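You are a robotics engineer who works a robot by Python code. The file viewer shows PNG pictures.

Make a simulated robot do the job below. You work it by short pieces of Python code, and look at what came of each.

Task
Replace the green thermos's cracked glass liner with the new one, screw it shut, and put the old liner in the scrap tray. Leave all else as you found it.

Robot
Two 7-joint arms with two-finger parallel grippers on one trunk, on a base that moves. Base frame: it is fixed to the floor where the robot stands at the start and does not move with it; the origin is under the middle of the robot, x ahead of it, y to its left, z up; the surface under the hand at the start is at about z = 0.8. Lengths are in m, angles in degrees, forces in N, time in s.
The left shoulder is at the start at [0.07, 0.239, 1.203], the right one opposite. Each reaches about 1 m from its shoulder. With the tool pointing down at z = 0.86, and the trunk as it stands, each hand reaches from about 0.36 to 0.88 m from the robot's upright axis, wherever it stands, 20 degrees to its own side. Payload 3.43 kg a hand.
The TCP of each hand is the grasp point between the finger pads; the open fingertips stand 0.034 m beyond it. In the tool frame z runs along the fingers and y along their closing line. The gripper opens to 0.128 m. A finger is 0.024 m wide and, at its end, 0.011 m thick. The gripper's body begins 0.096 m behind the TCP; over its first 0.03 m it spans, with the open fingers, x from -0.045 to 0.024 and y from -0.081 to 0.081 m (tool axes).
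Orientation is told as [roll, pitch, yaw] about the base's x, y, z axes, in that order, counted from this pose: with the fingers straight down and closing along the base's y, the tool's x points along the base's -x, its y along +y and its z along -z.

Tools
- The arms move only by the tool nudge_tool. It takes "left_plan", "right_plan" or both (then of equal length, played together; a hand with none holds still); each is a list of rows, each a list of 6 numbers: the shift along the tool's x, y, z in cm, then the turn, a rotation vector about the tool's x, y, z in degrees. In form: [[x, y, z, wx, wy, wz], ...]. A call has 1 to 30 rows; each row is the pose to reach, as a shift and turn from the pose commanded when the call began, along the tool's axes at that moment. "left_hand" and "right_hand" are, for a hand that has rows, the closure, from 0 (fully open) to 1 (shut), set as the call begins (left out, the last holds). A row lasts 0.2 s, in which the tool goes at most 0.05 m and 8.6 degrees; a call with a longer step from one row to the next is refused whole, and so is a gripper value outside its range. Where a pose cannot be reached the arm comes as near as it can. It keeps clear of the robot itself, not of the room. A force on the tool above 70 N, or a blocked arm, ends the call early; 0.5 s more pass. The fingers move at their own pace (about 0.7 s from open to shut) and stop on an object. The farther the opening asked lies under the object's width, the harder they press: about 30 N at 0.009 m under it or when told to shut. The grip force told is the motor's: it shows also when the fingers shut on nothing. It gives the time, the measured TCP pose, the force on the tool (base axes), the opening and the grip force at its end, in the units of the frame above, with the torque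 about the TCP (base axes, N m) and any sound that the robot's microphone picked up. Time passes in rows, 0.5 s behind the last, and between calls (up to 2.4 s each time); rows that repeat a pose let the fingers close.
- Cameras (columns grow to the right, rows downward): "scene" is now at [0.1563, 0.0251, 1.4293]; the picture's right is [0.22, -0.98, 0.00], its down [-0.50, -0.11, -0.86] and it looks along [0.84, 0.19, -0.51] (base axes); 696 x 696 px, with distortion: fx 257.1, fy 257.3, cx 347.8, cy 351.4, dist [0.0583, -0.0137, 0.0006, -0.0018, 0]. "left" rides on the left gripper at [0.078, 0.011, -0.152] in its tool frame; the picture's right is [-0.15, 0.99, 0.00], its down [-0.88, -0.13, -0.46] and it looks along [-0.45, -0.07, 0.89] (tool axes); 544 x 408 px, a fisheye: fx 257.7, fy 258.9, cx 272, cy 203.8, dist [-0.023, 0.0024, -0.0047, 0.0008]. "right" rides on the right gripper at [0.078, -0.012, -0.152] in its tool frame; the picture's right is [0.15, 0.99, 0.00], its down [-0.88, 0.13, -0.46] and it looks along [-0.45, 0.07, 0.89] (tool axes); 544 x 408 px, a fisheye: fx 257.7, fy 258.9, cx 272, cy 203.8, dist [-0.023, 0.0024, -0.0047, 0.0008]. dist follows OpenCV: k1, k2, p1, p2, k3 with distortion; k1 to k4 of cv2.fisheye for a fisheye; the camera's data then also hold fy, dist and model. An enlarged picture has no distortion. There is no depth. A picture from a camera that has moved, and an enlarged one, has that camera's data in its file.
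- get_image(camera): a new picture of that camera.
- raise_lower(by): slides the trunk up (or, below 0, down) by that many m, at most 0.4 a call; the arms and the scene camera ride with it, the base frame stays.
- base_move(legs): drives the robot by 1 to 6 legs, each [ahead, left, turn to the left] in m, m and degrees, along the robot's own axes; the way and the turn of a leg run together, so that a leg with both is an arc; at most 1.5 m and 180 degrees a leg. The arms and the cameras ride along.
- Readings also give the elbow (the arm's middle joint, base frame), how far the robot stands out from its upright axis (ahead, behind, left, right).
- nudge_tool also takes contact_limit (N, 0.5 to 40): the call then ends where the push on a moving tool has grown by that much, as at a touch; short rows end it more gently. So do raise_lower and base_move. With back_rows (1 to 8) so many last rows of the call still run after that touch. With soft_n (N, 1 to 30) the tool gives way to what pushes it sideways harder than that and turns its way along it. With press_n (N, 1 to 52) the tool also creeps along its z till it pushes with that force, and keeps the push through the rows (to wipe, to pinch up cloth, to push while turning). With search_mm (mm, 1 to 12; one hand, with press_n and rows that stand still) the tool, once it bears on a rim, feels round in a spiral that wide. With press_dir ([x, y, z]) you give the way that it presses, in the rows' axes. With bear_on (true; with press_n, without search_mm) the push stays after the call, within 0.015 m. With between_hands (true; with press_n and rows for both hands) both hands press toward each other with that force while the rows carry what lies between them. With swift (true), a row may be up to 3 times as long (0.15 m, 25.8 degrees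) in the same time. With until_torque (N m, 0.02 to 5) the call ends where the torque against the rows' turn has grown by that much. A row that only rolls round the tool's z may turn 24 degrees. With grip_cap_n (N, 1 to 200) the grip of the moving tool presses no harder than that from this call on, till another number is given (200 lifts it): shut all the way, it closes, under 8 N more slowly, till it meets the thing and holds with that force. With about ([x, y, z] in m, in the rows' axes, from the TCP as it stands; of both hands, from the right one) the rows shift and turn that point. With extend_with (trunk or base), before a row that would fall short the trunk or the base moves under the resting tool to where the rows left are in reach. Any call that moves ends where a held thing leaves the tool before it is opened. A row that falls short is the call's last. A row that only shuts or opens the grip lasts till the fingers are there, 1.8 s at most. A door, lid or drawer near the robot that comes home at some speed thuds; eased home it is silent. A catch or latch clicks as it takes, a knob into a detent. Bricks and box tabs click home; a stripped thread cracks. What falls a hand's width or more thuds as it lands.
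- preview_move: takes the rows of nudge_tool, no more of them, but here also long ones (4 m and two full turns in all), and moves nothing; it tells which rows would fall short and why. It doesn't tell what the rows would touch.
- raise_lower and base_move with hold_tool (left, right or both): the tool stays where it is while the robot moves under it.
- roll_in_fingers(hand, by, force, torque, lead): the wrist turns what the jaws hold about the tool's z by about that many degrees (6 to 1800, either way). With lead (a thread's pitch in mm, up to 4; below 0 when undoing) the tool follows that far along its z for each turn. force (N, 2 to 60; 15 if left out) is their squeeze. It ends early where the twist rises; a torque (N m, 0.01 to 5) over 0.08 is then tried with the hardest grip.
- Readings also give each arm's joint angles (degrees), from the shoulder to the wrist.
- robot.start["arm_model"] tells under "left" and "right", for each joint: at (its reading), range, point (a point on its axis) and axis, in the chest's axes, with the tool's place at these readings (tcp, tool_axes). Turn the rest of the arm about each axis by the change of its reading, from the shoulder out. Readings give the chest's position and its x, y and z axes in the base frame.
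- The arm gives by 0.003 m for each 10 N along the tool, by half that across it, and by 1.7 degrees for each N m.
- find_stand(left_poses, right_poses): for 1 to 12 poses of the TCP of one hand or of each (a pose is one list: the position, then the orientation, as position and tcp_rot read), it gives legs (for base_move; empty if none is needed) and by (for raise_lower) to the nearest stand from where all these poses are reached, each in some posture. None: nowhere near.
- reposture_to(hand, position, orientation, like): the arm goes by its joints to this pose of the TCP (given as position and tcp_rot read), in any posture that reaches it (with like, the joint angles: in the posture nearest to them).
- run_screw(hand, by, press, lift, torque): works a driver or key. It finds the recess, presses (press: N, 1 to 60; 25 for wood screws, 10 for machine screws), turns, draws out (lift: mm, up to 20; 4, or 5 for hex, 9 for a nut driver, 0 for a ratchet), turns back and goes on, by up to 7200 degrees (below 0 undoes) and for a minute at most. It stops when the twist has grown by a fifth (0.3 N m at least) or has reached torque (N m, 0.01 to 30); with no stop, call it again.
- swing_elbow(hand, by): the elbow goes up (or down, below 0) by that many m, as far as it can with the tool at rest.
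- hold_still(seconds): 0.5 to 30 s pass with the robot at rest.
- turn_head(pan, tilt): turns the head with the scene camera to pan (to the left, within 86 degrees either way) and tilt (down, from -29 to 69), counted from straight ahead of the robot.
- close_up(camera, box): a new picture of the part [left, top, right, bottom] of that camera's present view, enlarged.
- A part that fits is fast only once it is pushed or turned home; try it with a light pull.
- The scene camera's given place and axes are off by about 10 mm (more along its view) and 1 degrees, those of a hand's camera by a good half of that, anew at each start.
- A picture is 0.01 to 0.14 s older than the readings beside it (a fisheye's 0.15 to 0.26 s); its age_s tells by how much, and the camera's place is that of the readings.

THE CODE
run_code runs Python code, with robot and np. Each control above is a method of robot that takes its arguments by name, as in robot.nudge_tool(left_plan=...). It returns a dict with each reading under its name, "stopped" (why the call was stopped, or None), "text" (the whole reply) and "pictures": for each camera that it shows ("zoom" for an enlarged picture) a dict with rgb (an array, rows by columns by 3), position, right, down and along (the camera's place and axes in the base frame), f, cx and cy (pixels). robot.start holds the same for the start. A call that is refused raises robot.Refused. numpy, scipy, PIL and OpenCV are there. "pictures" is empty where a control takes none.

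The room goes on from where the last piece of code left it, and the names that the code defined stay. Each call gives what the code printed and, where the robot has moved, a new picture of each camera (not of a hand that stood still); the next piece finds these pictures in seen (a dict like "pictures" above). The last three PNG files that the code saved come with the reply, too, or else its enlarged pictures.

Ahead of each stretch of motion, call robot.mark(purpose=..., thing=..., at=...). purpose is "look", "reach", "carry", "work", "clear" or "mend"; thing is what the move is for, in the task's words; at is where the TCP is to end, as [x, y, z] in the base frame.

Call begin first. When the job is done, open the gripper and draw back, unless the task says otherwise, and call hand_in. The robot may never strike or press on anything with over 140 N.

Request:
begin()

```text
The code runs in /workdir/runs/start0.
time: 0.0
left_position: [0.508, 0.5156, 1.1299]
left_tcp_rot: [-0.1, 0.1, 0.0]
left_contact_force: [0.4, -0.2, -0.1]
left_wrist_torque: [0.04, 0.01, -0.02]
left_grip_width: 0.1281
left_gripper_force: 0.0
left_joint angles: [92.0, 72.6, -65.8, 101.7, 96.2, -115.3, 30.7]
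left_elbow: [0.228, 0.639, 1.222]
right_position: [0.5223, 0.0056, 1.0645]
right_tcp_rot: [0.0, 0.1, 0.1]
right_contact_force: [0.0, 0.1, -0.4]
right_wrist_torque: [0.0, 0.0, -0.02]
right_grip_width: 0.1279
right_gripper_force: 0.0
right_joint angles: [83.9, 12.9, -66.3, 105.7, -90.0, 113.1, -88.5]
right_elbow: [0.4927, -0.306, 1.1716]
trunk travel left (down, up): [-0.683, 0.257]
robot x, y, heading: [-0.0006, 0.0005, 0.4]
stands out: [0.582, 0.299, 0.718, 0.374]
chest position: [0.0045, 0.0028, 1.2017]
chest axes: [[1.0, 0.0, -0.0039], [0.0, 1.0, -0.0019], [0.0039, 0.0019, 1.0]]
head pan, tilt: [12.5, 30.5]
at 0 s; pictures: scene, right, left
```

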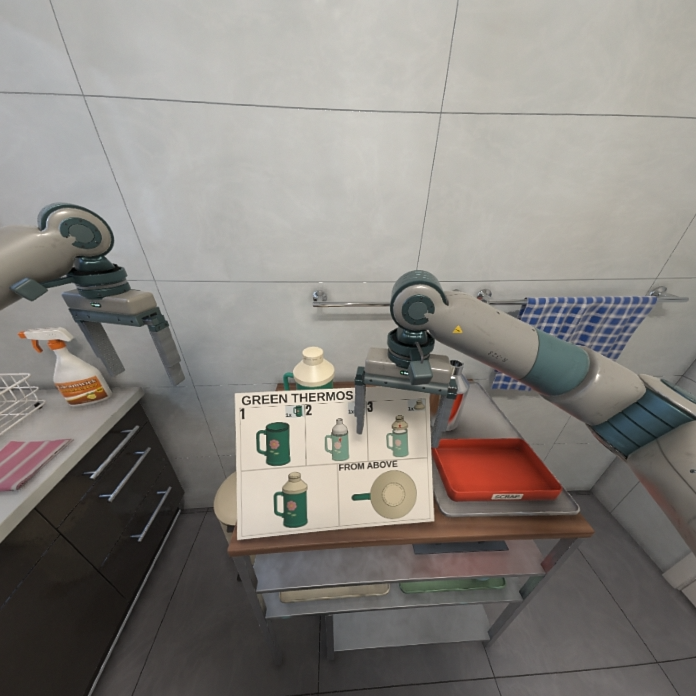

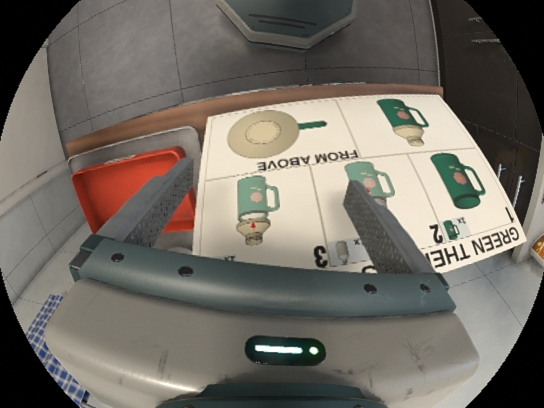

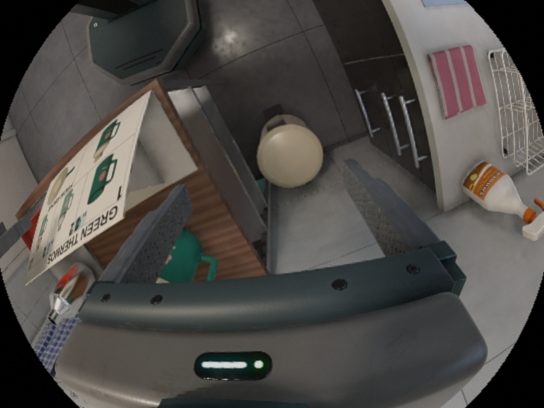

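```python
from PIL import Image
import json
def save(p,name): Image.fromarray(p['rgb']).save(name)
r=robot.close_up(camera='scene',box=[225,380,445,550]); save(r['pictures']['zoom'],'a.png')
r=robot.close_up(camera='scene',box=[260,325,380,415]); save(r['pictures']['zoom'],'b.png')
r=robot.close_up(camera='scene',box=[410,340,600,530]); save(r['pictures']['zoom'],'c.png')
print(r['text'])
print(robot.start.keys())
print(robot.start['arm_model'])
print({k:v for k,v in robot.start['pictures']['scene'].items() if k!='rgb'})
```

```text
3.76 times; it has an f, cx and cy of its own
dict_keys(['stopped', 'text', 'time', 'left_position', 'left_tcp_rot', 'left_contact_force', 'left_wrist_torque', 'left_grip_width', 'left_gripper_force', 'left_joint angles', 'left_elbow', 'right_position', 'right_tcp_rot', 'right_contact_force', 'right_wrist_torque', 'right_grip_width', 'right_gripper_force', 'right_joint angles', 'right_elbow', 'trunk travel left (down, up)', 'robot x, y, heading', 'stands out', 'chest position', 'chest axes', 'head pan, tilt', 'pictures', 'arm_model'])
{'left': {'at': [91.99, 72.55, -65.78, 101.71, 96.18, -115.28, 30.68], 'range': [[-66.0, 170.0], [-23.0, 147.0], [-147.0, 147.0], [2.0, 144.0], [-164.0, 164.0], [-115.0, 115.0], [-172.0, 172.0]], 'point': [[0.0654, 0.161, 0.0009], [0.0654, 0.2372, 0.0011], [0.1039, 0.3598, 0.0028], [0.2216, 0.6369, 0.0213], [0.3203, 0.6158, 0.071], [0.4976, 0.51, 0.1697], [0.498, 0.5102, 0.1147]], 'axis': [[0.0, -1.0, -0.0019], [-0.0386, -0.0019, 0.9993], [-0.2996, -0.954, -0.0134], [0.4263, -0.1213, -0.8964], [-0.775, 0.4621, -0.4311], [-0.5097, -0.8603, -0.0059], [-0.0068, -0.0028, 1.0]], 'slides': [False, False, False, False, False, False, False], 'tcp': [0.4992, 0.5107, -0.0663], 'tool_axes': [[-1.0, -0.0005, -0.0068], [-0.0005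, 1.0, 0.0028], [0.0068, 0.0028, -1.0]]}, 'right': {'at': [83.92, 12.91, -66.25, 105.68, -90.0, 113.07, -88.51], 'range': [[-66.0, 170.0], [-23.0, 147.0], [-147.0, 147.0], [2.0, 144.0], [-164.0, 164.0], [-115.0, 115.0], [-172.0, 172.0]], 'point': [[0.0654, -0.1656, 0.0003], [0.0654, -0.2417, 0.0002], [0.19, -0.2704, -0.0127], [0.4887, -0.3083, -0.0302], [0.5185, -0.2085, 0.0125], [0.5124, 0.0018, 0.1027], [0.5128, 0.0019, 0.0477]], 'axis': [[0.0, -1.0, -0.0019], [-0.1021, 0.0019, -0.9948], [0.9696, -0.2233, -0.1], [0.004, -0.3943, 0.919], [-0.0266, 0.9186, 0.3942], [-0.9996, -0.026, -0.0068], [0.0068, 0.0028, -1.0]], 'slides': [False, False, False, False, False, False, False], 'tcp': [0.514, 0.0024, -0.1333], 'tool_axes': [[-1.0, 0.0, -0.0068], [0.0, 1.0, 0.0028], [0.0068, 0.0028, -1.0]]}}
{'position': array([0.1563, 0.0251, 1.4293]), 'right': array([ 0.217 , -0.9762,  0.001 ]), 'down': array([-0.4983, -0.1116, -0.8598]), 'along': array([ 0.8394,  0.1861, -0.5106]), 'f': 257.1, 'cx': 347.8, 'cy': 351.4, 'fy': 257.3, 'dist': array([ 0.0583, -0.0137,  0.0006, -0.0018,  0.    ]), 'model': 'radial', 'age_s': 0.029}
at 0 s; pictures: a.png, b.png, c.png
```

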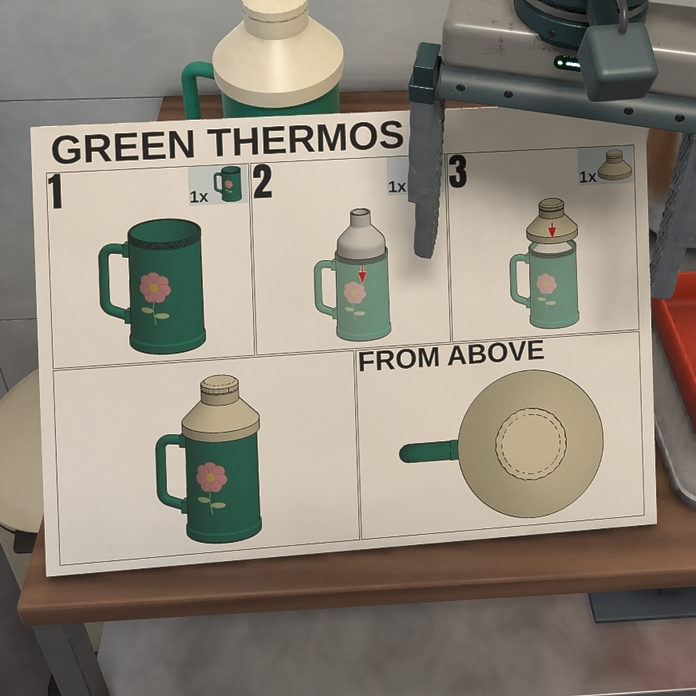

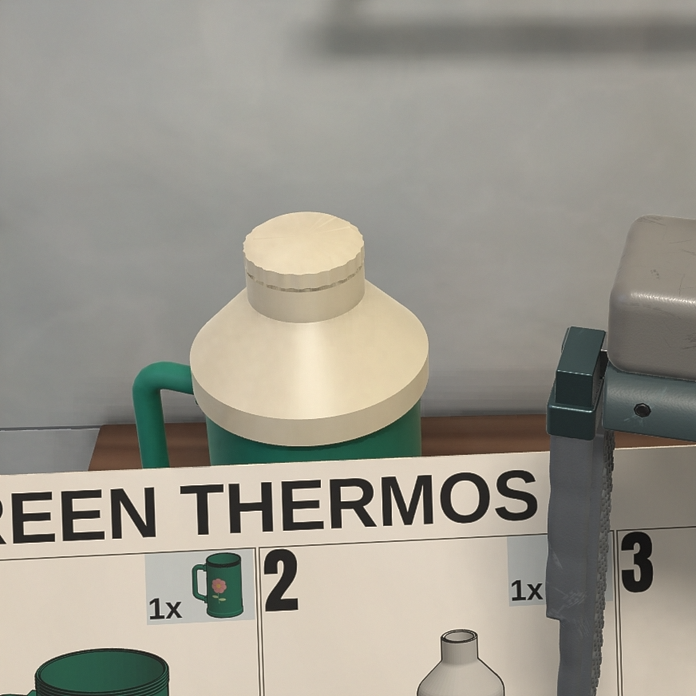

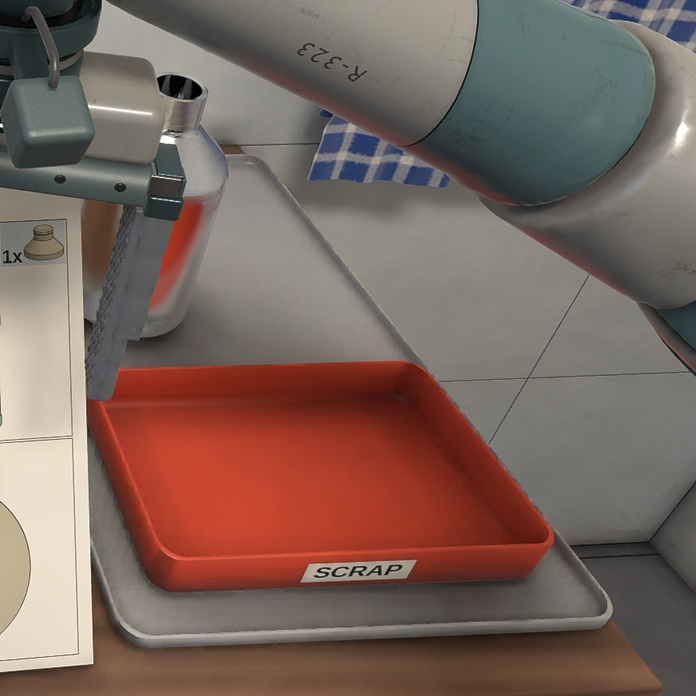

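```python
r=robot.close_up(camera='left',box=[0,70,280,340]); save(r['pictures']['zoom'],'a.png'); zl=r['pictures']['zoom']
r=robot.close_up(camera='right',box=[190,150,380,290]); Image.fromarray(r['pictures']['zoom']['rgb']).rotate(180).save('b.png')
r=robot.close_up(camera='scene',box=[320,390,435,470]); save(r['pictures']['zoom'],'c.png')
for c in ['left','right']:
    print({k:v for k,v in robot.start['pictures'][c].items() if k!='rgb'})
print({k:v for k,v in zl.items() if k!='rgb'})
```

```text
{'position': array([0.4313, 0.5271, 1.283 ]), 'right': array([ 0.1446,  0.9895, -0.0018]), 'down': array([ 0.8815, -0.128 ,  0.4545]), 'along': array([ 0.4495, -0.0674, -0.8907]), 'f': 257.7, 'cx': 272.0, 'cy': 203.8, 'fy': 258.9, 'dist': array([-0.023 ,  0.0024, -0.0047,  0.0008]), 'model': 'fisheye', 'age_s': 0.238}
{'position': array([ 0.4462, -0.0043,  1.2155]), 'right': array([-1.459e-01,  9.893e-01, -1.000e-04]), 'down': array([0.8812, 0.13  , 0.4546]), 'along': array([ 0.4498,  0.0663, -0.8906]), 'f': 257.7, 'cx': 272.0, 'cy': 203.8, 'fy': 258.9, 'dist': array([-0.023 ,  0.0024, -0.0047,  0.0008]), 'model': 'fisheye', 'age_s': 0.218}
{'position': array([0.4313, 0.5271, 1.283 ]), 'right': array([ 0.1446,  0.9895, -0.0018]), 'down': array([ 0.8815, -0.128 ,  0.4545]), 'along': array([ 0.4495, -0.0674, -0.8907]), 'f': 126.8, 'cx': 271.8, 'cy': 271.8, 'age_s': 0.238}
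at 0 s; pictures: a.png, b.png, c.png
```

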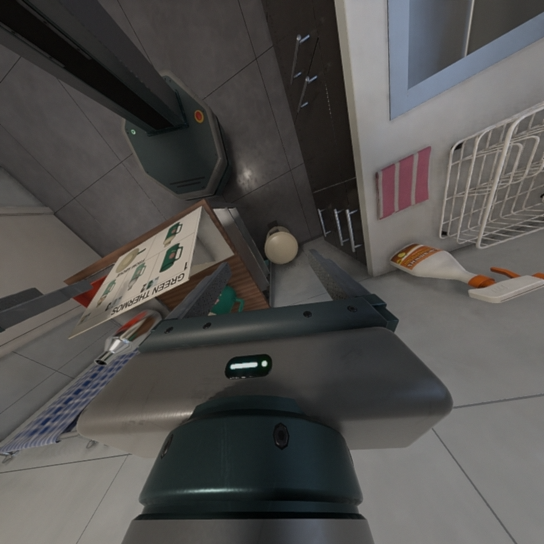

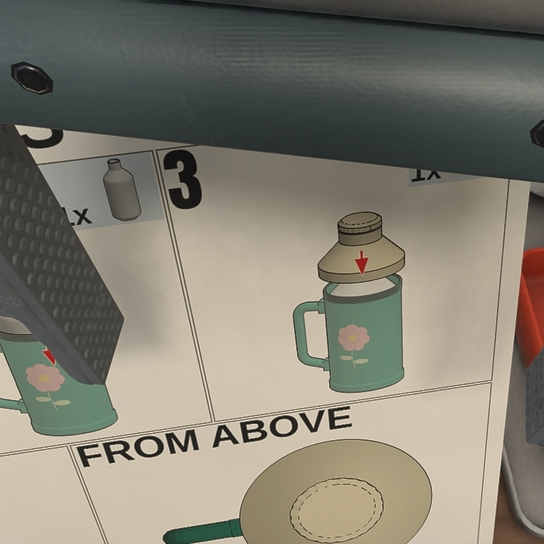

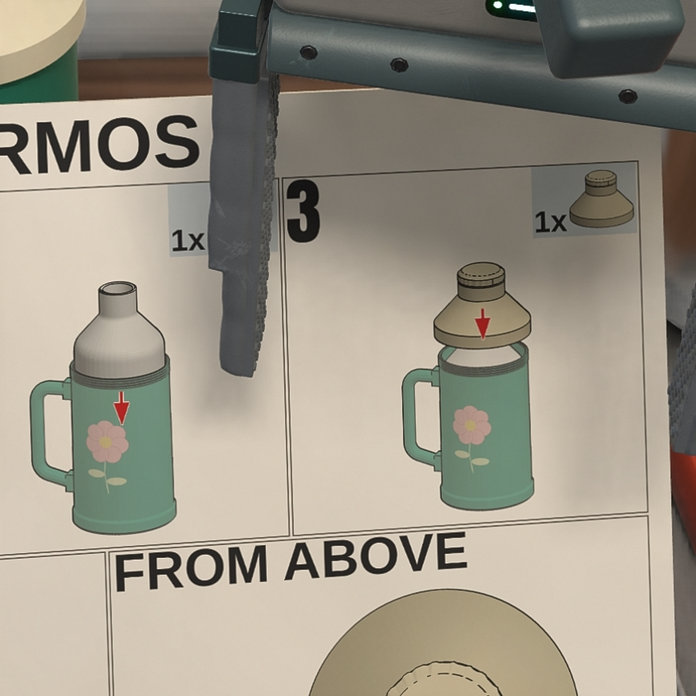

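```python
import cv2
from scipy.spatial.transform import Rotation as Rot
from PIL import ImageDraw
def Kof(p): return np.array([[p['f'],0,p['cx']],[0,p.get('fy',p['f']),p['cy']],[0,0,1.]])
def Rof(p): return np.stack([p['right'],p['down'],p['along']],1)
def ray(p,uv):
    uv=np.array(uv,float).reshape(1,1,2); m=p.get('model')
    if m=='fisheye': n=cv2.fisheye.undistortPoints(uv,Kof(p),np.array(p['dist'],float)).ravel()
    elif m is not None and 'dist' in p: n=cv2.undistortPointsIter(uv,Kof(p),np.array(p['dist'],float),None,None,(3,100,1e-10)).ravel()
    else: n=np.array([(uv[0,0,0]-p['cx'])/p['f'],(uv[0,0,1]-p['cy'])/p.get('fy',p['f'])])
    d=Rof(p)@np.array([n[0],n[1],1.]); return d/np.linalg.norm(d)
def proj(p,P):
    P=np.atleast_2d(np.array(P,float)); c=np.linalg.solve(Rof(p),(P-p['position']).T).T; m=p.get('model')
    if m=='fisheye': uv=cv2.fisheye.projectPoints(c.reshape(-1,1,3),np.zeros(3),np.zeros(3),Kof(p),np.array(p['dist'],float))[0]
    elif m is not None and 'dist' in p: uv=cv2.projectPoints(c,np.zeros(3),np.zeros(3),Kof(p),np.array(p['dist'],float))[0]
    else: uv=cv2.projectPoints(c,np.zeros(3),np.zeros(3),Kof(p),None)[0]
    return uv.reshape(-1,2)
def onz(p,uv,z):
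    d=ray(p,uv); return p['position']+d*(z-p['position'][2])/d[2]
def tri(*a):
    A=np.zeros((3,3));b=np.zeros(3)
    for p,uv in a:
        d=ray(p,uv);M=np.eye(3)-np.outer(d,d);A+=M;b+=M@p['position']
    X=np.linalg.solve(A,b)
    return X,[round(float(np.linalg.norm(np.cross(X-p['position'],ray(p,uv)))),4) for p,uv in a]
np.set_printoptions(precision=4,suppress=True)
S0=robot.start['pictures']['scene'];L0=robot.start['pictures']['left'];R0=robot.start['pictures']['right']
def big(p,name,s=2,box=None):
    im=Image.fromarray(p['rgb'])
    if box: im=im.crop(box)
    im.resize((int(im.width*s),int(im.height*s)),Image.LANCZOS).save(name)
def zoom(cam,box,name=None):
    z=robot.close_up(camera=cam,box=box)['pictures']['zoom']
    if name: save(z,name)
    return z
big(L0,'a.png',3.5,(0,60,300,360))
big(R0,'b.png',2)
big(S0,'c.png',2.5,(200,320,620,600))
```

```text
at 0 s; pictures: a.png, b.png, c.png
```

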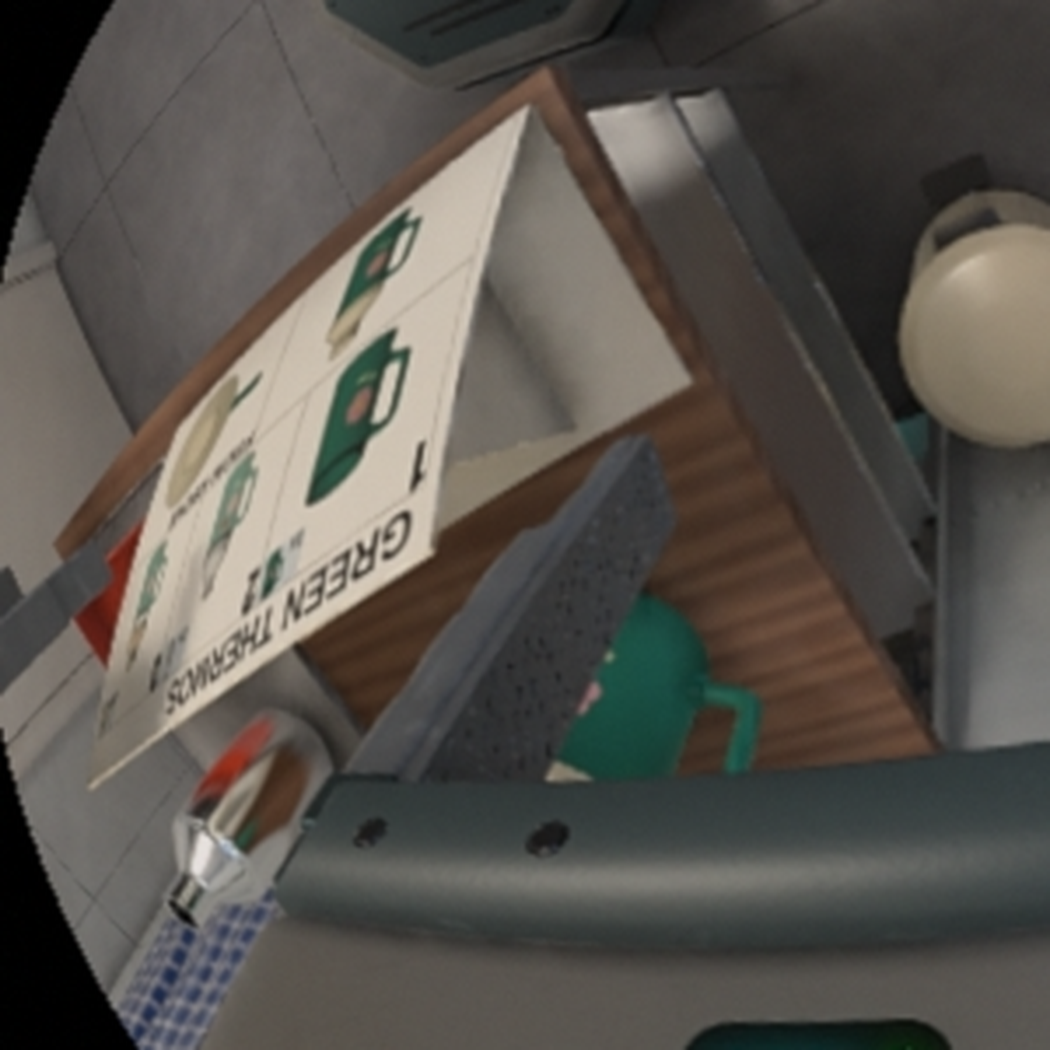

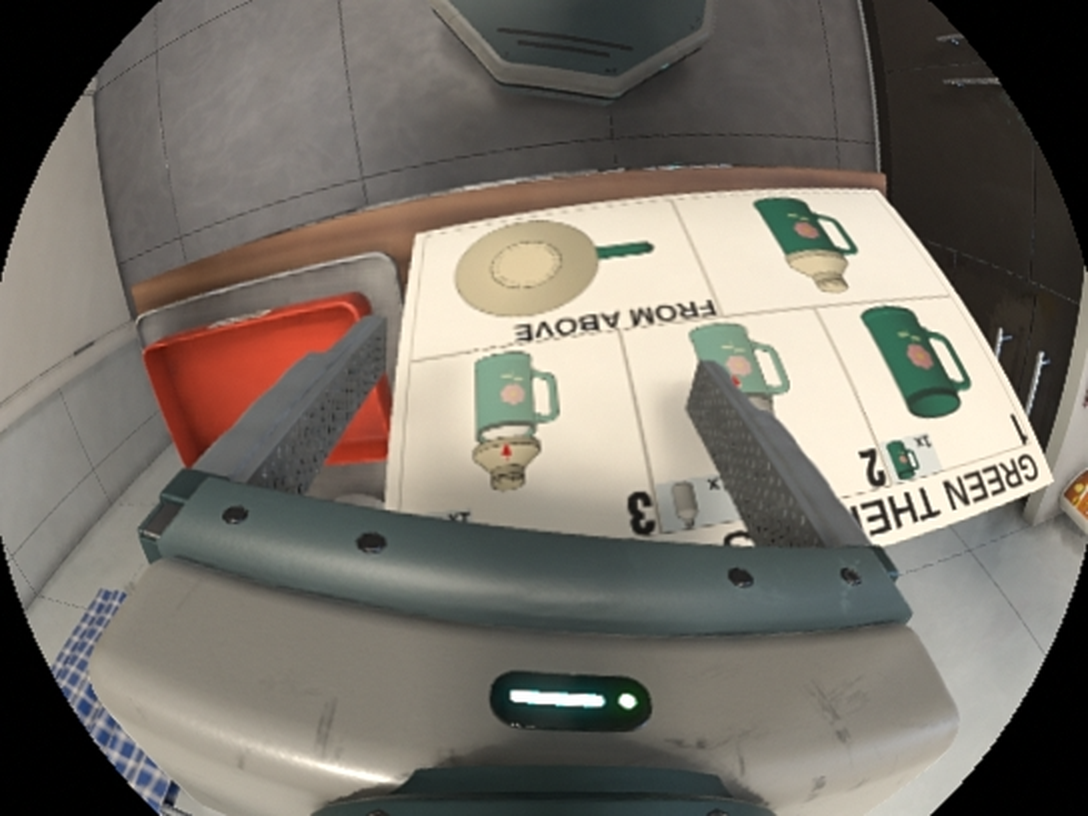

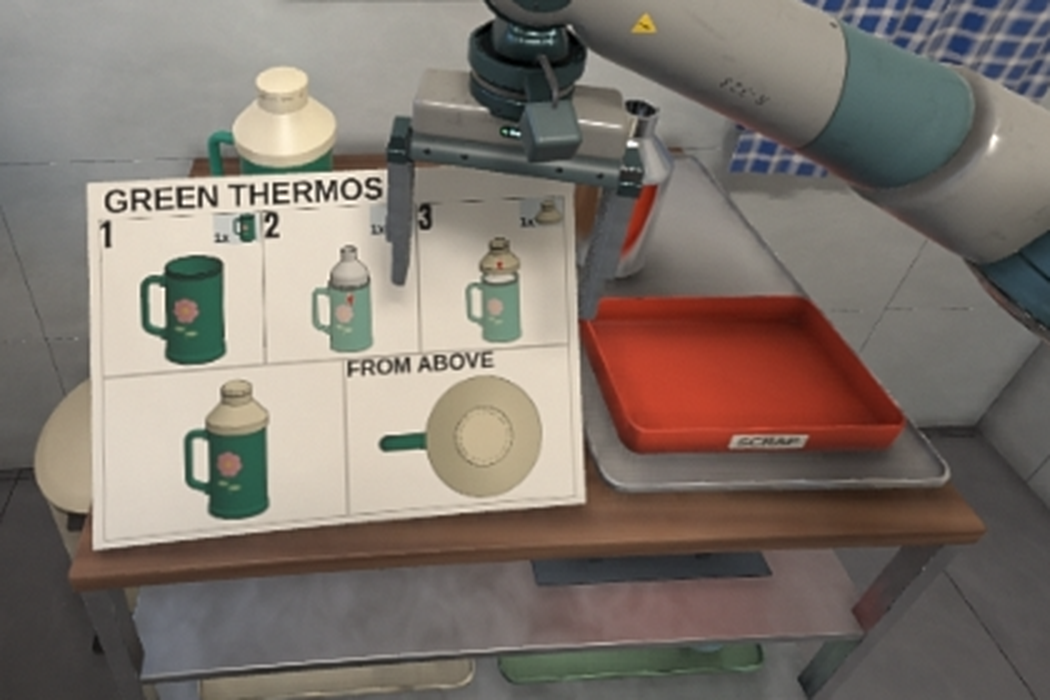

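```python
s=lambda u,v:(S0,(200+u/2.5-.3,320+v/2.5-.3))
l=lambda u,v:(L0,(u/3.5-.36,60+v/3.5-.36))
rr=lambda u,v:(R0,(u/2-.25,v/2-.25))
print('card TL',tri(s(87,183),l(435,553),rr(1053,482)))
print('card BL',tri(s(94,549),l(530,105),rr(880,191)))
print('card BR',tri(s(585,502),rr(415,234)))
print('card TR',tri(s(573,163),l(90,787)))
print('table FL',tri(s(69,577),l(549,66),rr(886,174)))
print('table FR',tri(s(985,528),l(55,545),rr(133,288)))
print('table BL', onz(*s(194,158),.8), 'BR',onz(*s(692,148),.8))
print('liner top',tri(s(641,107),l(181,910)))
print('tray FR top',tri(s(903,423),rr(144,349)))
print('tray FL top',tri(s(632,428),rr(360,293)))
for uv in [(585,298),(805,297),(903,423),(632,428)]: print('tray',onz(*s(*uv),.84))
for uv in [(610,488),(948,480),(693,156)]: print('mtray',onz(*s(*uv),.81))
print('card foot back',onz(*l(692,383),.8),onz(*l(440,520),.8))
print('table left edge',onz(*l(940,750),.8))
print('thermos base',onz(*l(655,595),.8),onz(*l(705,660),.8))
for z in [.98,1.0,1.02,1.04,1.06]: print(z,onz(*s(282,78),z))
```

```text
card TL (array([0.5318, 0.3492, 1.0626]), [0.0089, 0.0058, 0.009])
card BL (array([0.3878, 0.3009, 0.8051]), [0.0134, 0.0083, 0.0064])
card BR (array([ 0.5163, -0.1019,  0.7846]), [0.0029, 0.0029])
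card TR (array([ 0.6602, -0.0554,  1.0602]), [0.0019, 0.0019])
table FL (array([0.3684, 0.3125, 0.7953]), [0.0135, 0.008, 0.0069])
table FR (array([ 0.5831, -0.4392,  0.7899]), [0.0072, 0.0089, 0.0028])
table BL [0.8922 0.4734 0.8   ] BR [ 1.0931 -0.2984  0.8   ]
liner top (array([ 0.8232, -0.1412,  1.0285]), [0.0004, 0.0004])
tray FR top (array([ 0.6313, -0.3837,  0.8336]), [0.001, 0.001])
tray FL top (array([ 0.5566, -0.1329,  0.8444]), [0.0011, 0.0011])
tray [ 0.7047 -0.1034  0.84  ]
tray [ 0.7642 -0.3428  0.84  ]
tray [ 0.625  -0.3783  0.84  ]
tray [ 0.5601 -0.1352  0.84  ]
mtray [ 0.5186 -0.1168  0.81  ]
mtray [ 0.5986 -0.4124  0.81  ]
mtray [ 1.0564 -0.2906  0.81  ]
card foot back [0.5748 0.3513 0.8   ] [0.6359 0.1384 0.8   ]
table left edge [0.869  0.4526 0.8   ]
thermos base [0.713  0.2849 0.8   ] [0.7687 0.3043 0.8   ]
0.98 [0.8718 0.3076 0.98  ]
1.0 [0.8399 0.2951 1.    ]
1.02 [0.8081 0.2825 1.02  ]
1.04 [0.7762 0.2699 1.04  ]
1.06 [0.7444 0.2573 1.06  ]
at 0 s; pictures: none, as the robot has not moved
```

```python
th=np.radians(16); U=np.array([np.cos(th),np.sin(th),0]);V=np.array([-np.sin(th),np.cos(th),0]);Z=np.array([0,0,1.])
tf=lambda P:np.array([P@U,P@V,P[2]])
ft=lambda u,v,z:u*U+v*V+z*Z
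print('base front corners',tri(rr(500,90),l(432,88)),tri(rr(615,98),l(500,82)))
for z in [0,.1,.2,.3]:
    print(z,onz(*rr(500,90),z),onz(*rr(615,98),z),onz(*rr(708,35),z),onz(*rr(432,8),z))
print('wall/floor',tf(onz(S0,(590,491),0)),tf(onz(S0,(185,511),0)))
print('cabinet floor',tf(onz(S0,(181,513),0)),tf(onz(S0,(90,694),0)))
print('counter',tf(onz(S0,(144,390),.9)),tf(onz(S0,(0,527),.9)))
print('counter corner', tf(tri((S0,(144,390)),(L0,(442,211)))[0]))
print('leg foot',tf(onz(S0,(487,655),0)),tf(onz(S0,(272,672),0)))
def onu(p,uv,u):
    d=ray(p,uv); return p['position']+d*(u-p['position']@U)/(d@U)
for u in [.95,1.0,1.05]: print('rail',tf(onu(S0,(315,304),u)),tf(onu(S0,(680,298),u)))
zoom('left',[70,0,220,100],'a.png');zoom('right',[200,0,370,80],'b.png');zoom('scene',[245,410,305,470],'c.png')
```

```text
base front corners (array([ 0.3004, -0.1034,  0.2613]), [0.0151, 0.0151]) (array([0.3273, 0.0823, 0.4304]), [0.0023, 0.0023])
0 [ 0.2799 -0.1305  0.    ] [0.2586 0.1297 0.    ] [0.0409 0.3218 0.    ] [ 0.0795 -0.3202  0.    ]
0.1 [ 0.2936 -0.1202  0.1   ] [0.274  0.1187 0.1   ] [0.0743 0.295  0.1   ] [ 0.1097 -0.2942  0.1   ]
0.2 [ 0.3073 -0.1098  0.2   ] [0.2894 0.1077 0.2   ] [0.1076 0.2682 0.2   ] [ 0.1399 -0.2682  0.2   ]
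0.3 [ 0.321  -0.0994  0.3   ] [0.3049 0.0966 0.3   ] [0.1409 0.2414 0.3   ] [ 0.17   -0.2422  0.3   ]
wall/floor [ 0.9633 -1.4232  0.    ] [0.981  0.7805 0.    ]
cabinet floor [0.9727 0.796  0.    ] [0.4084 0.811  0.    ]
counter [0.8486 0.5775 0.9   ] [0.4611 0.5942 0.9   ]
counter corner [0.9522 0.6594 0.8259]
leg foot [ 0.4081 -0.5374  0.    ] [0.4155 0.2237 0.    ]
rail [0.95   0.0379 1.1378] [ 0.95   -1.1715  1.1254]
rail [1.     0.0415 1.1194] [ 1.     -1.2442  1.1062]
rail [1.05   0.0451 1.101 ] [ 1.05   -1.3169  1.0871]
at 0 s; pictures: a.png, b.png, c.png
```

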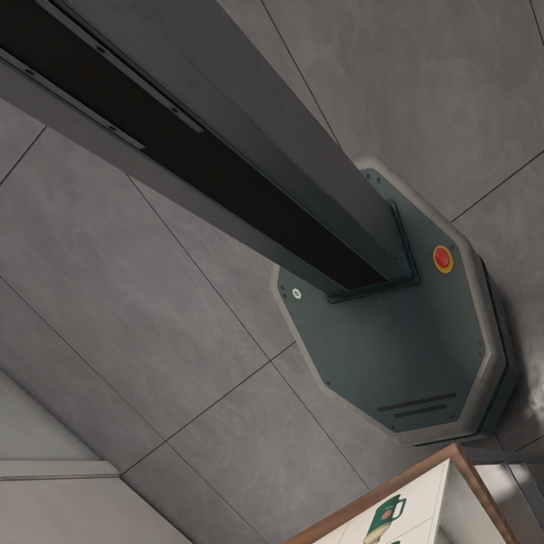

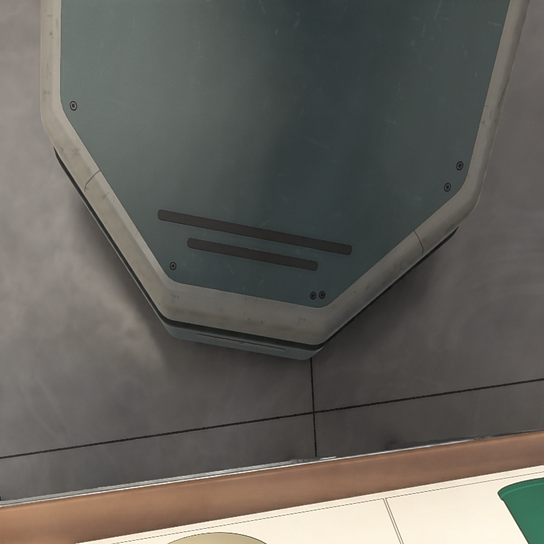

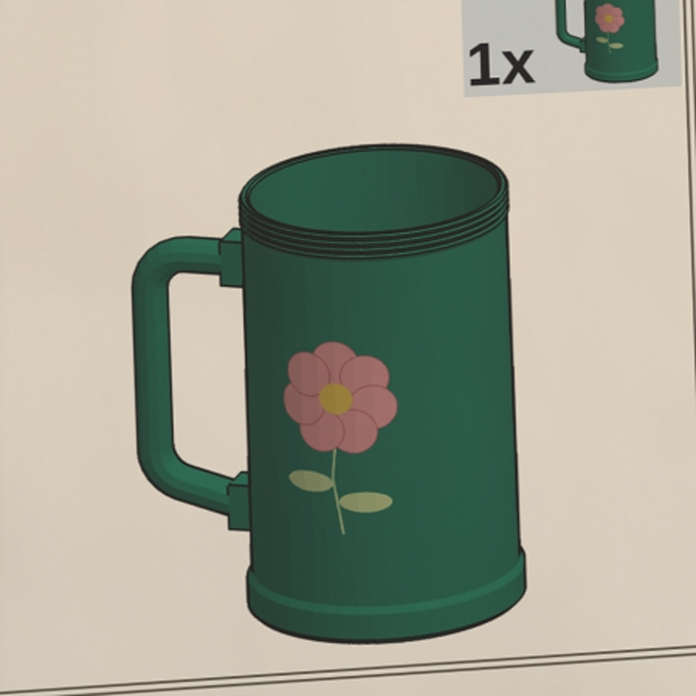

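```python
from scipy.optimize import least_squares
RD=np.diag([-1.,1,-1])
def rpy2R(a): return Rot.from_euler('xyz',a,degrees=True).as_matrix()@RD
def R2rpy(R): return Rot.from_matrix(R@RD.T).as_euler('xyz',degrees=True)
def down(yaw): return rpy2R([0,0,yaw])
AM=robot.start['arm_model']
def fk(h,q,cp,cR):
    m=AM[h];R=np.eye(3);t=np.zeros(3);pts=[]
    for i in range(7):
        p=np.array(m['point'][i]);a=np.array(m['axis'][i]);a=a/np.linalg.norm(a)
        pts.append(R@p+t)
        Ri=Rot.from_rotvec(a*np.radians(q[i]-m['at'][i])).as_matrix()
        t=R@(p-Ri@p)+t;R=R@Ri
    return cp+cR@(R@np.array(m['tcp'])+t),cR@R@np.array(m['tool_axes']).T,np.array([cp+cR@p for p in pts])
st=robot.start
def chest(st): return np.array(st['chest position']),np.array(st['chest axes']).T
for h in ['left','right']:
    p,R,pts=fk(h,st[h+'_joint angles'],*chest(st));print(p,R2rpy(R),pts[3])
def ik(h,P,Rt,q0,cp,cR):
    rg=np.array(AM[h]['range']);q0=np.clip(np.array(q0,float),rg[:,0]+1,rg[:,1]-1)
    def f(q):
        p,R,_=fk(h,q,cp,cR)
        return np.r_[(p-P)*1000,Rot.from_matrix(R@Rt.T).as_rotvec()*300,(q-q0)*.01]
    o=least_squares(f,q0,bounds=(rg[:,0],rg[:,1]));return o.x,np.linalg.norm(o.fun[:6])
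def side(az,pitch):
    # tool z heading az (base, deg), pitched down; tool x (camera) up
    a,p=np.radians([az,pitch]);z=np.array([np.cos(a)*np.cos(p),np.sin(a)*np.cos(p),-np.sin(p)])
    x=Z-(Z@z)*z;x/=np.linalg.norm(x);return np.stack([x,np.cross(z,x),z],1)
pose=lambda P,R:[float(x) for x in np.r_[P,R2rpy(R)]]
cR=Rot.from_euler('z',16,degrees=True).as_matrix()
for dz in [.1,.15]:
  cp=ft(.09,.04,1.2017+dz);print('dz',dz)
  for n,P in [('top',ft(.8,.04,1.03)),('lift',ft(.8,.04,1.25)),('new',ft(.752,-.362,1.02)),('newup',ft(.752,-.362,1.25)),('tray',ft(.571,-.413,1.02)),('trayup',ft(.571,-.413,1.27)),('put',ft(.8,-.16,.87))]:
    q,e=ik('right',P,down(16),st['right_joint angles'],cp,cR);print(n,q.round(),round(e,1),tf(fk('right',q,cp,cR)[2][3]))
  for az,pi in [(-74,0),(-74,25),(-64,25),(-74,40)]:
    q,e=ik('left',ft(.8,.055,.89),side(az,pi),st['left_joint angles'],cp,cR);pts=fk('left',q,cp,cR)[2];print(az,pi,q.round(),round(e,1),tf(pts[3]),tf(pts[5]))
print(robot.find_stand(left_poses=[pose(ft(.8,.055,.89),side(-74,25))],right_poses=[pose(ft(*a),down(16)) for a in [(.8,.04,1.03),(.8,.04,1.25),(.752,-.362,1.02),(.571,-.413,1.02),(.8,-.16,.87)]])['text'])
```

```text
[0.5031 0.5138 1.1324] [ 0.0462 -0.1294  0.0993] [0.2258 0.6399 1.2209]
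[0.5178 0.0048 1.0659] [-0.0256 -0.1436  0.0236] [ 0.4931 -0.3055  1.17  ]
dz 0.1
top [  80.    6.  -77.   63. -104.   96. -125.] 0.0 [ 0.5799 -0.2152  1.2376]
lift [  97.    2.  -70.   54.  -96.  111. -128.] 0.0 [ 0.5795 -0.188   1.3687]
new [  74.   50.  -70.   83. -101.   96. -149.] 0.0 [ 0.448  -0.5074  1.228 ]
newup [  96.   46.  -69.   76.  -92.  115. -150.] 0.0 [ 0.4721 -0.4888  1.3449]
tray [  68.   74.  -71.  116.  -96.   91. -140.] 0.0 [ 0.2934 -0.606   1.2565]
trayup [ 105.   70.  -76.  108.  -75.  115. -138.] 0.0 [ 0.3264 -0.592   1.3562]
put [  68.   25.  -79.   67. -109.   83. -139.] 0.0 [ 0.5291 -0.3559  1.1565]
-74 0 [ 51.   6. -42.  19. 132. -84.  65.] 0.0 [0.5046 0.3042 1.0539] [0.8   0.291 0.89 ]
-74 25 [ 53.  19. -61.  52. 121. -61.  92.] 0.0 [0.4956 0.3937 1.0677] [0.8    0.2689 0.9898]
-64 25 [ 51.  25. -64.  65. 119. -46. 102.] 0.0 [0.4756 0.4294 1.0601] [0.7628 0.2656 0.9898]
-74 40 [ 57.  21. -66.  60. 105. -60. 109.] 0.0 [0.5098 0.4012 1.0939] [0.8    0.2358 1.0417]
dz 0.15
top [  77.    6.  -79.   61. -106.   92. -126.] 0.0 [ 0.5753 -0.2126  1.2618]
lift [  93.    4.  -71.   58.  -98.  108. -126.] 0.0 [ 0.5836 -0.1998  1.386 ]
new [  70.   49.  -72.   81. -103.   91. -150.] 0.0 [ 0.4454 -0.5046  1.2585]
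newup [  88.   47.  -65.   80.  -96.  113. -149.] 0.0 [ 0.4695 -0.4947  1.3558]
tray [  64.   74.  -74.  114. -100.   85. -140.] 0.0 [ 0.2945 -0.604   1.2937]
trayup [  87.   70.  -61.  111.  -81.  115. -137.] 0.0 [ 0.3272 -0.5954  1.359 ]
put [  65.   23.  -81.   62. -110.   78. -141.] 0.0 [ 0.5257 -0.3413  1.1847]
-74 0 [ 51.   4. -46.  10. 136. -85.  58.] 20.4 [0.5043 0.2847 1.1022] [0.779  0.2905 0.9051]
-74 25 [ 51.  15. -57.  41. 120. -65.  84.] 0.0 [0.494  0.3595 1.1015] [0.8    0.2689 0.9898]
-64 25 [ 47.  21. -61.  56. 120. -49.  94.] 0.0 [0.4691 0.4018 1.0869] [0.7629 0.2656 0.9898]
-74 40 [ 55.  17. -65.  52. 106. -60. 102.] 0.0 [0.5044 0.3781 1.1235] [0.8    0.2358 1.0417]
legs: [[0.075, 0.15, 0.0], [0.0, 0.0, 15.0]]
by: 0.0
at 0 s; pictures: scene
```

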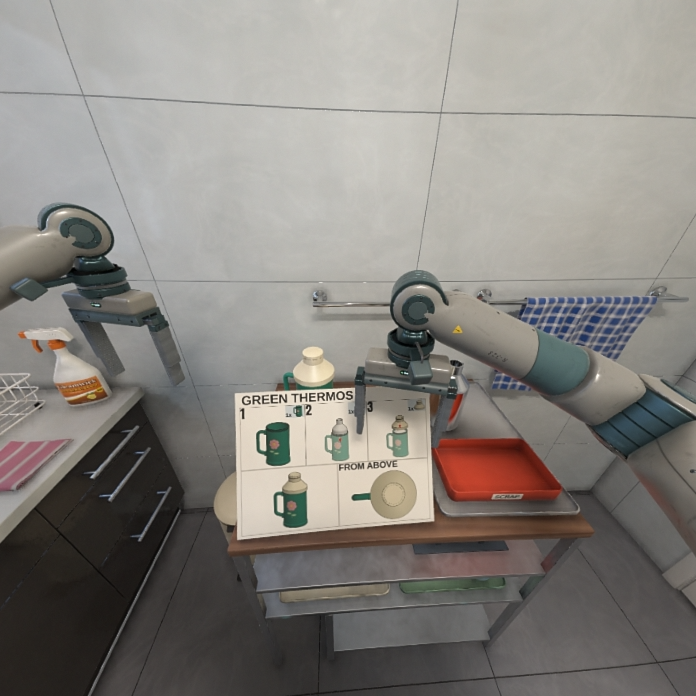

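```python
zr0=zoom('scene',[295,265,375,345]); zt0=zoom('scene',[260,325,380,415]); zn0=zoom('scene',[410,340,530,460])
def show(r,hs=('left','right')):
    global st; st=r
    print('t',r['time'],'stopped',r['stopped'])
    for h in hs: print(h,r[h+'_position'],r[h+'_tcp_rot'],'F',r[h+'_contact_force'],'T',r[h+'_wrist_torque'],'w',r[h+'_grip_width'],'g',r[h+'_gripper_force'],'q',r[h+'_joint angles'],'elb',tf(np.array(r[h+'_elbow'])))
robot.mark(purpose='reach',thing='green thermos',at=[float(x) for x in ft(.607,.075,1.185)])
r=robot.raise_lower(by=.12);show(r)
r=robot.base_move(legs=[[.074,.081,15.6]]);show(r)
r=robot.turn_head(pan=-8,tilt=42);st=r;print(r['text'])
```

```text
t 1.9 stopped None
left [0.5088, 0.5153, 1.2489] [-0.1, 0.2, 0.0] F [0.3, -0.5, 0.3] T [0.0, -0.02, 0.0] w 0.1281 g 0.1 q [91.7, 72.5, -65.7, 101.7, 96.1, -115.2, 30.7] elb [0.3941 0.5488 1.3413]
right [0.5224, 0.0065, 1.184] [0.0, 0.1, 0.1] F [1.0, 0.4, 0.6] T [-0.01, 0.01, 0.0] w 0.1279 g 0.0 q [83.8, 12.9, -66.3, 105.6, -90.1, 113.1, -88.6] elb [ 0.3917 -0.4315  1.2884]
t 4.0 stopped None
left [0.4167, 0.7196, 1.25] [-0.1, 0.1, 15.2] F [0.3, 0.6, 0.3] T [-0.02, 0.02, -0.04] w 0.1281 g 0.0 q [91.8, 72.6, -65.6, 101.7, 96.2, -115.3, 30.6] elb [0.3218 0.7053 1.3428]
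right [0.5656, 0.2334, 1.1858] [-0.1, 0.1, 15.3] F [0.7, 0.0, 0.4] T [-0.01, -0.02, -0.01] w 0.1279 g 0.0 q [83.9, 12.9, -66.3, 105.7, -89.9, 113.1, -88.4] elb [ 0.5718 -0.2413  1.2897]
time: 5.3
left_position: [0.4185, 0.721, 1.2495]
left_tcp_rot: [-0.1, 0.1, 15.2]
left_contact_force: [0.5, -0.8, -0.1]
left_wrist_torque: [-0.02, 0.01, -0.01]
left_grip_width: 0.1281
left_gripper_force: 0.1
left_joint angles: [91.8, 72.6, -65.6, 101.7, 96.2, -115.4, 30.7]
left_elbow: [0.1149, 0.7667, 1.3428]
right_position: [0.5662, 0.2341, 1.1845]
right_tcp_rot: [-0.1, 0.1, 15.3]
right_contact_force: [-1.0, 0.1, 0.7]
right_wrist_torque: [-0.01, 0.02, 0.02]
right_grip_width: 0.1279
right_gripper_force: 0.0
right_joint angles: [83.9, 12.9, -66.3, 105.7, -89.9, 113.1, -88.4]
right_elbow: [0.6162, -0.0743, 1.2897]
trunk travel left (down, up): [-0.803, 0.137]
robot x, y, heading: [0.0631, 0.0948, 15.4]
stands out: [0.582, 0.299, 0.718, 0.373]
chest position: [0.0669, 0.0954, 1.3226]
chest axes: [[0.9651, 0.2619, -0.0038], [-0.2619, 0.9651, -0.0019], [0.0032, 0.0028, 1.0]]
head pan, tilt: [-8.0, 42.1]
at 5 s; pictures: scene, right, left, 013_zoom.png, 014_zoom.png, 015_zoom.png
```

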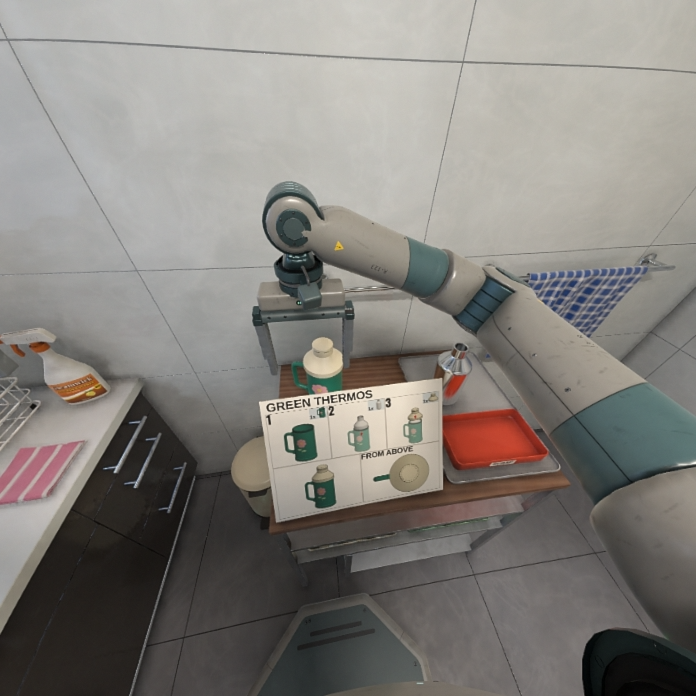

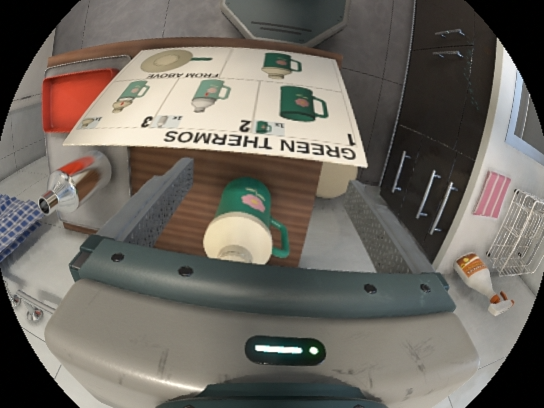

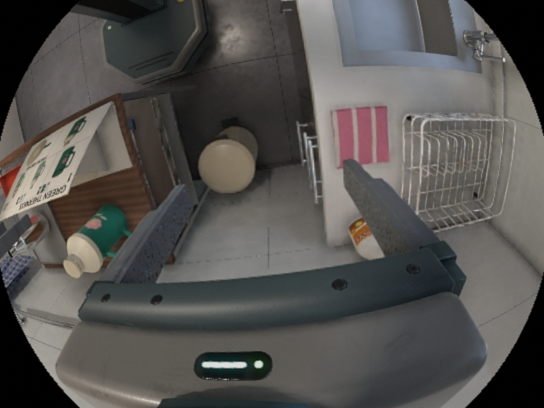

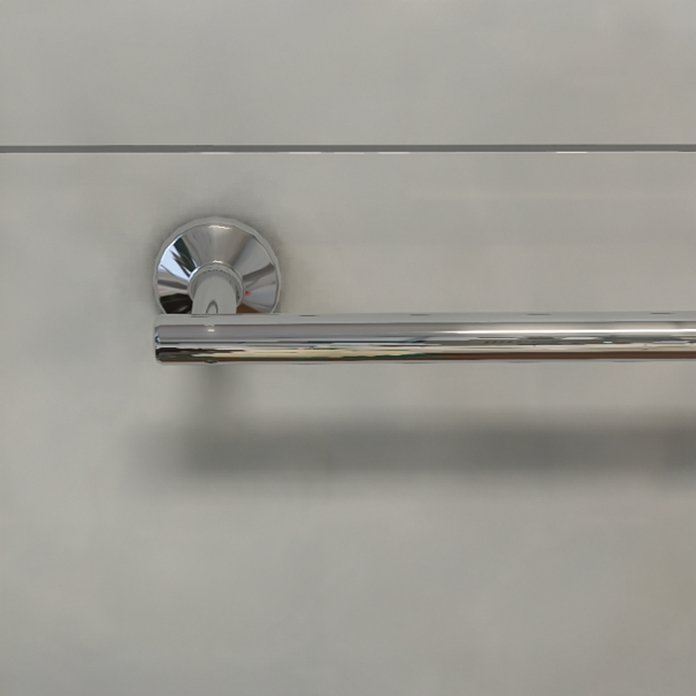

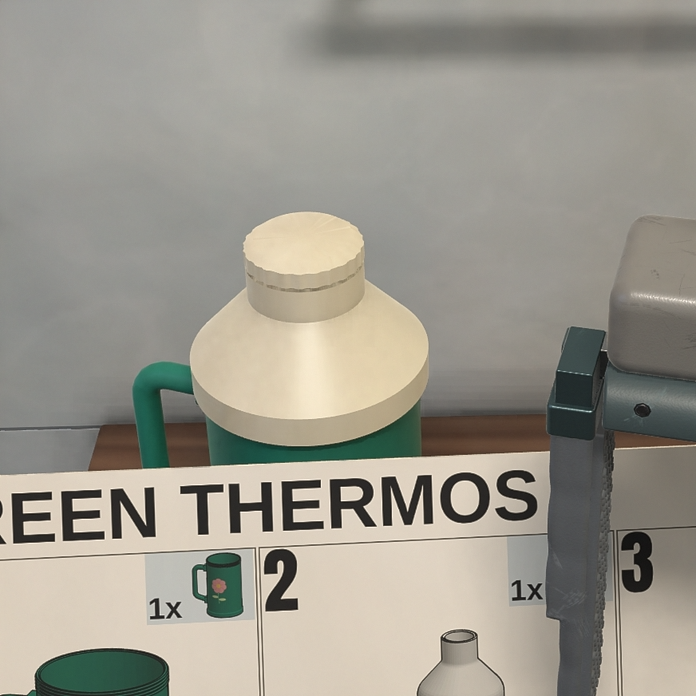

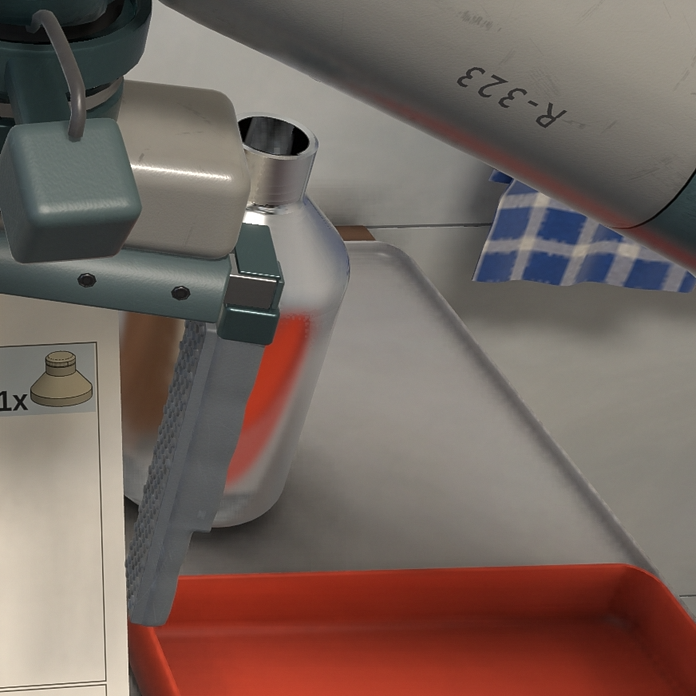

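```python
S1,R1,L1=seen['scene'],seen['right'],seen['left']
zs=zoom('scene',[265,315,375,425],'a.png')
zr=zoom('right',[195,165,305,275],'b.png')
zl=zoom('left',[50,190,150,290],'c.png')
for z in (zs,zr,zl): print({k:v for k,v in z.items() if k!='rgb'})
```

```text
{'position': array([0.2106, 0.1202, 1.5293]), 'right': array([ 0.125 , -0.9922,  0.0024]), 'down': array([-0.6673, -0.0859, -0.7399]), 'along': array([ 0.7343,  0.0909, -0.6728]), 'f': 1634.4, 'cx': 522.8, 'cy': 230.9, 'age_s': 0.029}
{'position': array([0.495 , 0.2035, 1.336 ]), 'right': array([-0.4014,  0.9159, -0.0009]), 'down': array([0.8163, 0.3582, 0.4533]), 'along': array([ 0.4154,  0.1811, -0.8914]), 'f': 1209.6, 'cx': 383.9, 'cy': 189.4, 'age_s': 0.218}
{'position': array([0.3411, 0.7128, 1.4038]), 'right': array([-0.1176,  0.9931, -0.003 ]), 'down': array([0.8846, 0.1061, 0.4541]), 'along': array([ 0.4513,  0.0508, -0.891 ]), 'f': 705.2, 'cx': 907.6, 'cy': 122.6, 'age_s': 0.238}
at 5 s; pictures: a.png, b.png, c.png
```

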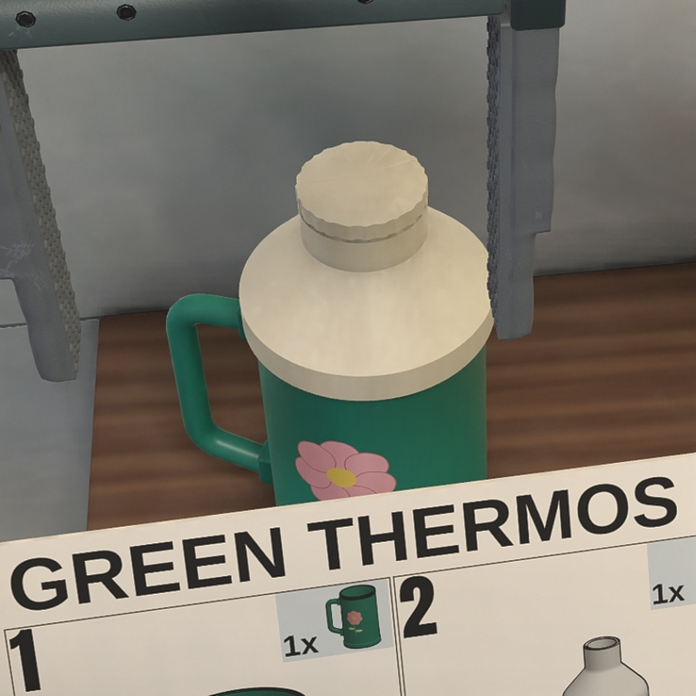

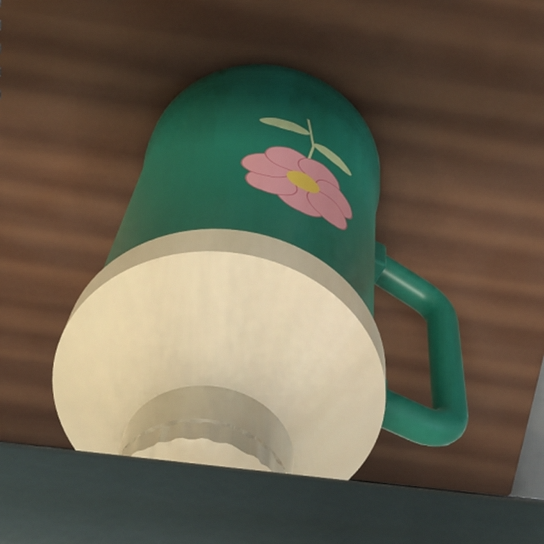

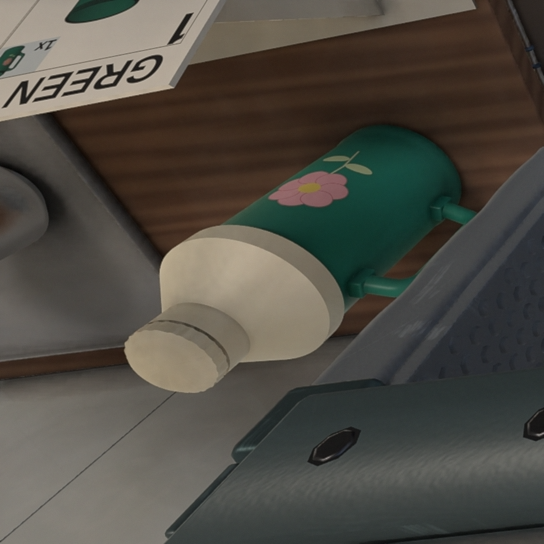

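```python
zsn=zoom('scene',[405,320,505,420],'a.png')
zrn=zoom('right',[30,135,120,225],'b.png')
zlr=zoom('left',[10,260,100,350],'c.png')
for z in (zsn,zrn,zlr): print({k:v for k,v in z.items() if k!='rgb'})
```

```text
{'position': array([0.2106, 0.1202, 1.5293]), 'right': array([ 0.125 , -0.9922,  0.0024]), 'down': array([-0.6673, -0.0859, -0.7399]), 'along': array([ 0.7343,  0.0909, -0.6728]), 'f': 1801.1, 'cx': -393.3, 'cy': 219.0, 'age_s': 0.029}
{'position': array([0.495 , 0.2035, 1.336 ]), 'right': array([-0.4014,  0.9159, -0.0009]), 'down': array([0.8163, 0.3582, 0.4533]), 'along': array([ 0.4154,  0.1811, -0.8914]), 'f': 661.9, 'cx': 992.8, 'cy': 370.9, 'age_s': 0.218}
{'position': array([0.3411, 0.7128, 1.4038]), 'right': array([-0.1176,  0.9931, -0.003 ]), 'down': array([0.8846, 0.1061, 0.4541]), 'along': array([ 0.4513,  0.0508, -0.891 ]), 'f': 289.6, 'cx': 620.9, 'cy': -77.2, 'age_s': 0.238}
at 5 s; pictures: a.png, b.png, c.png
```

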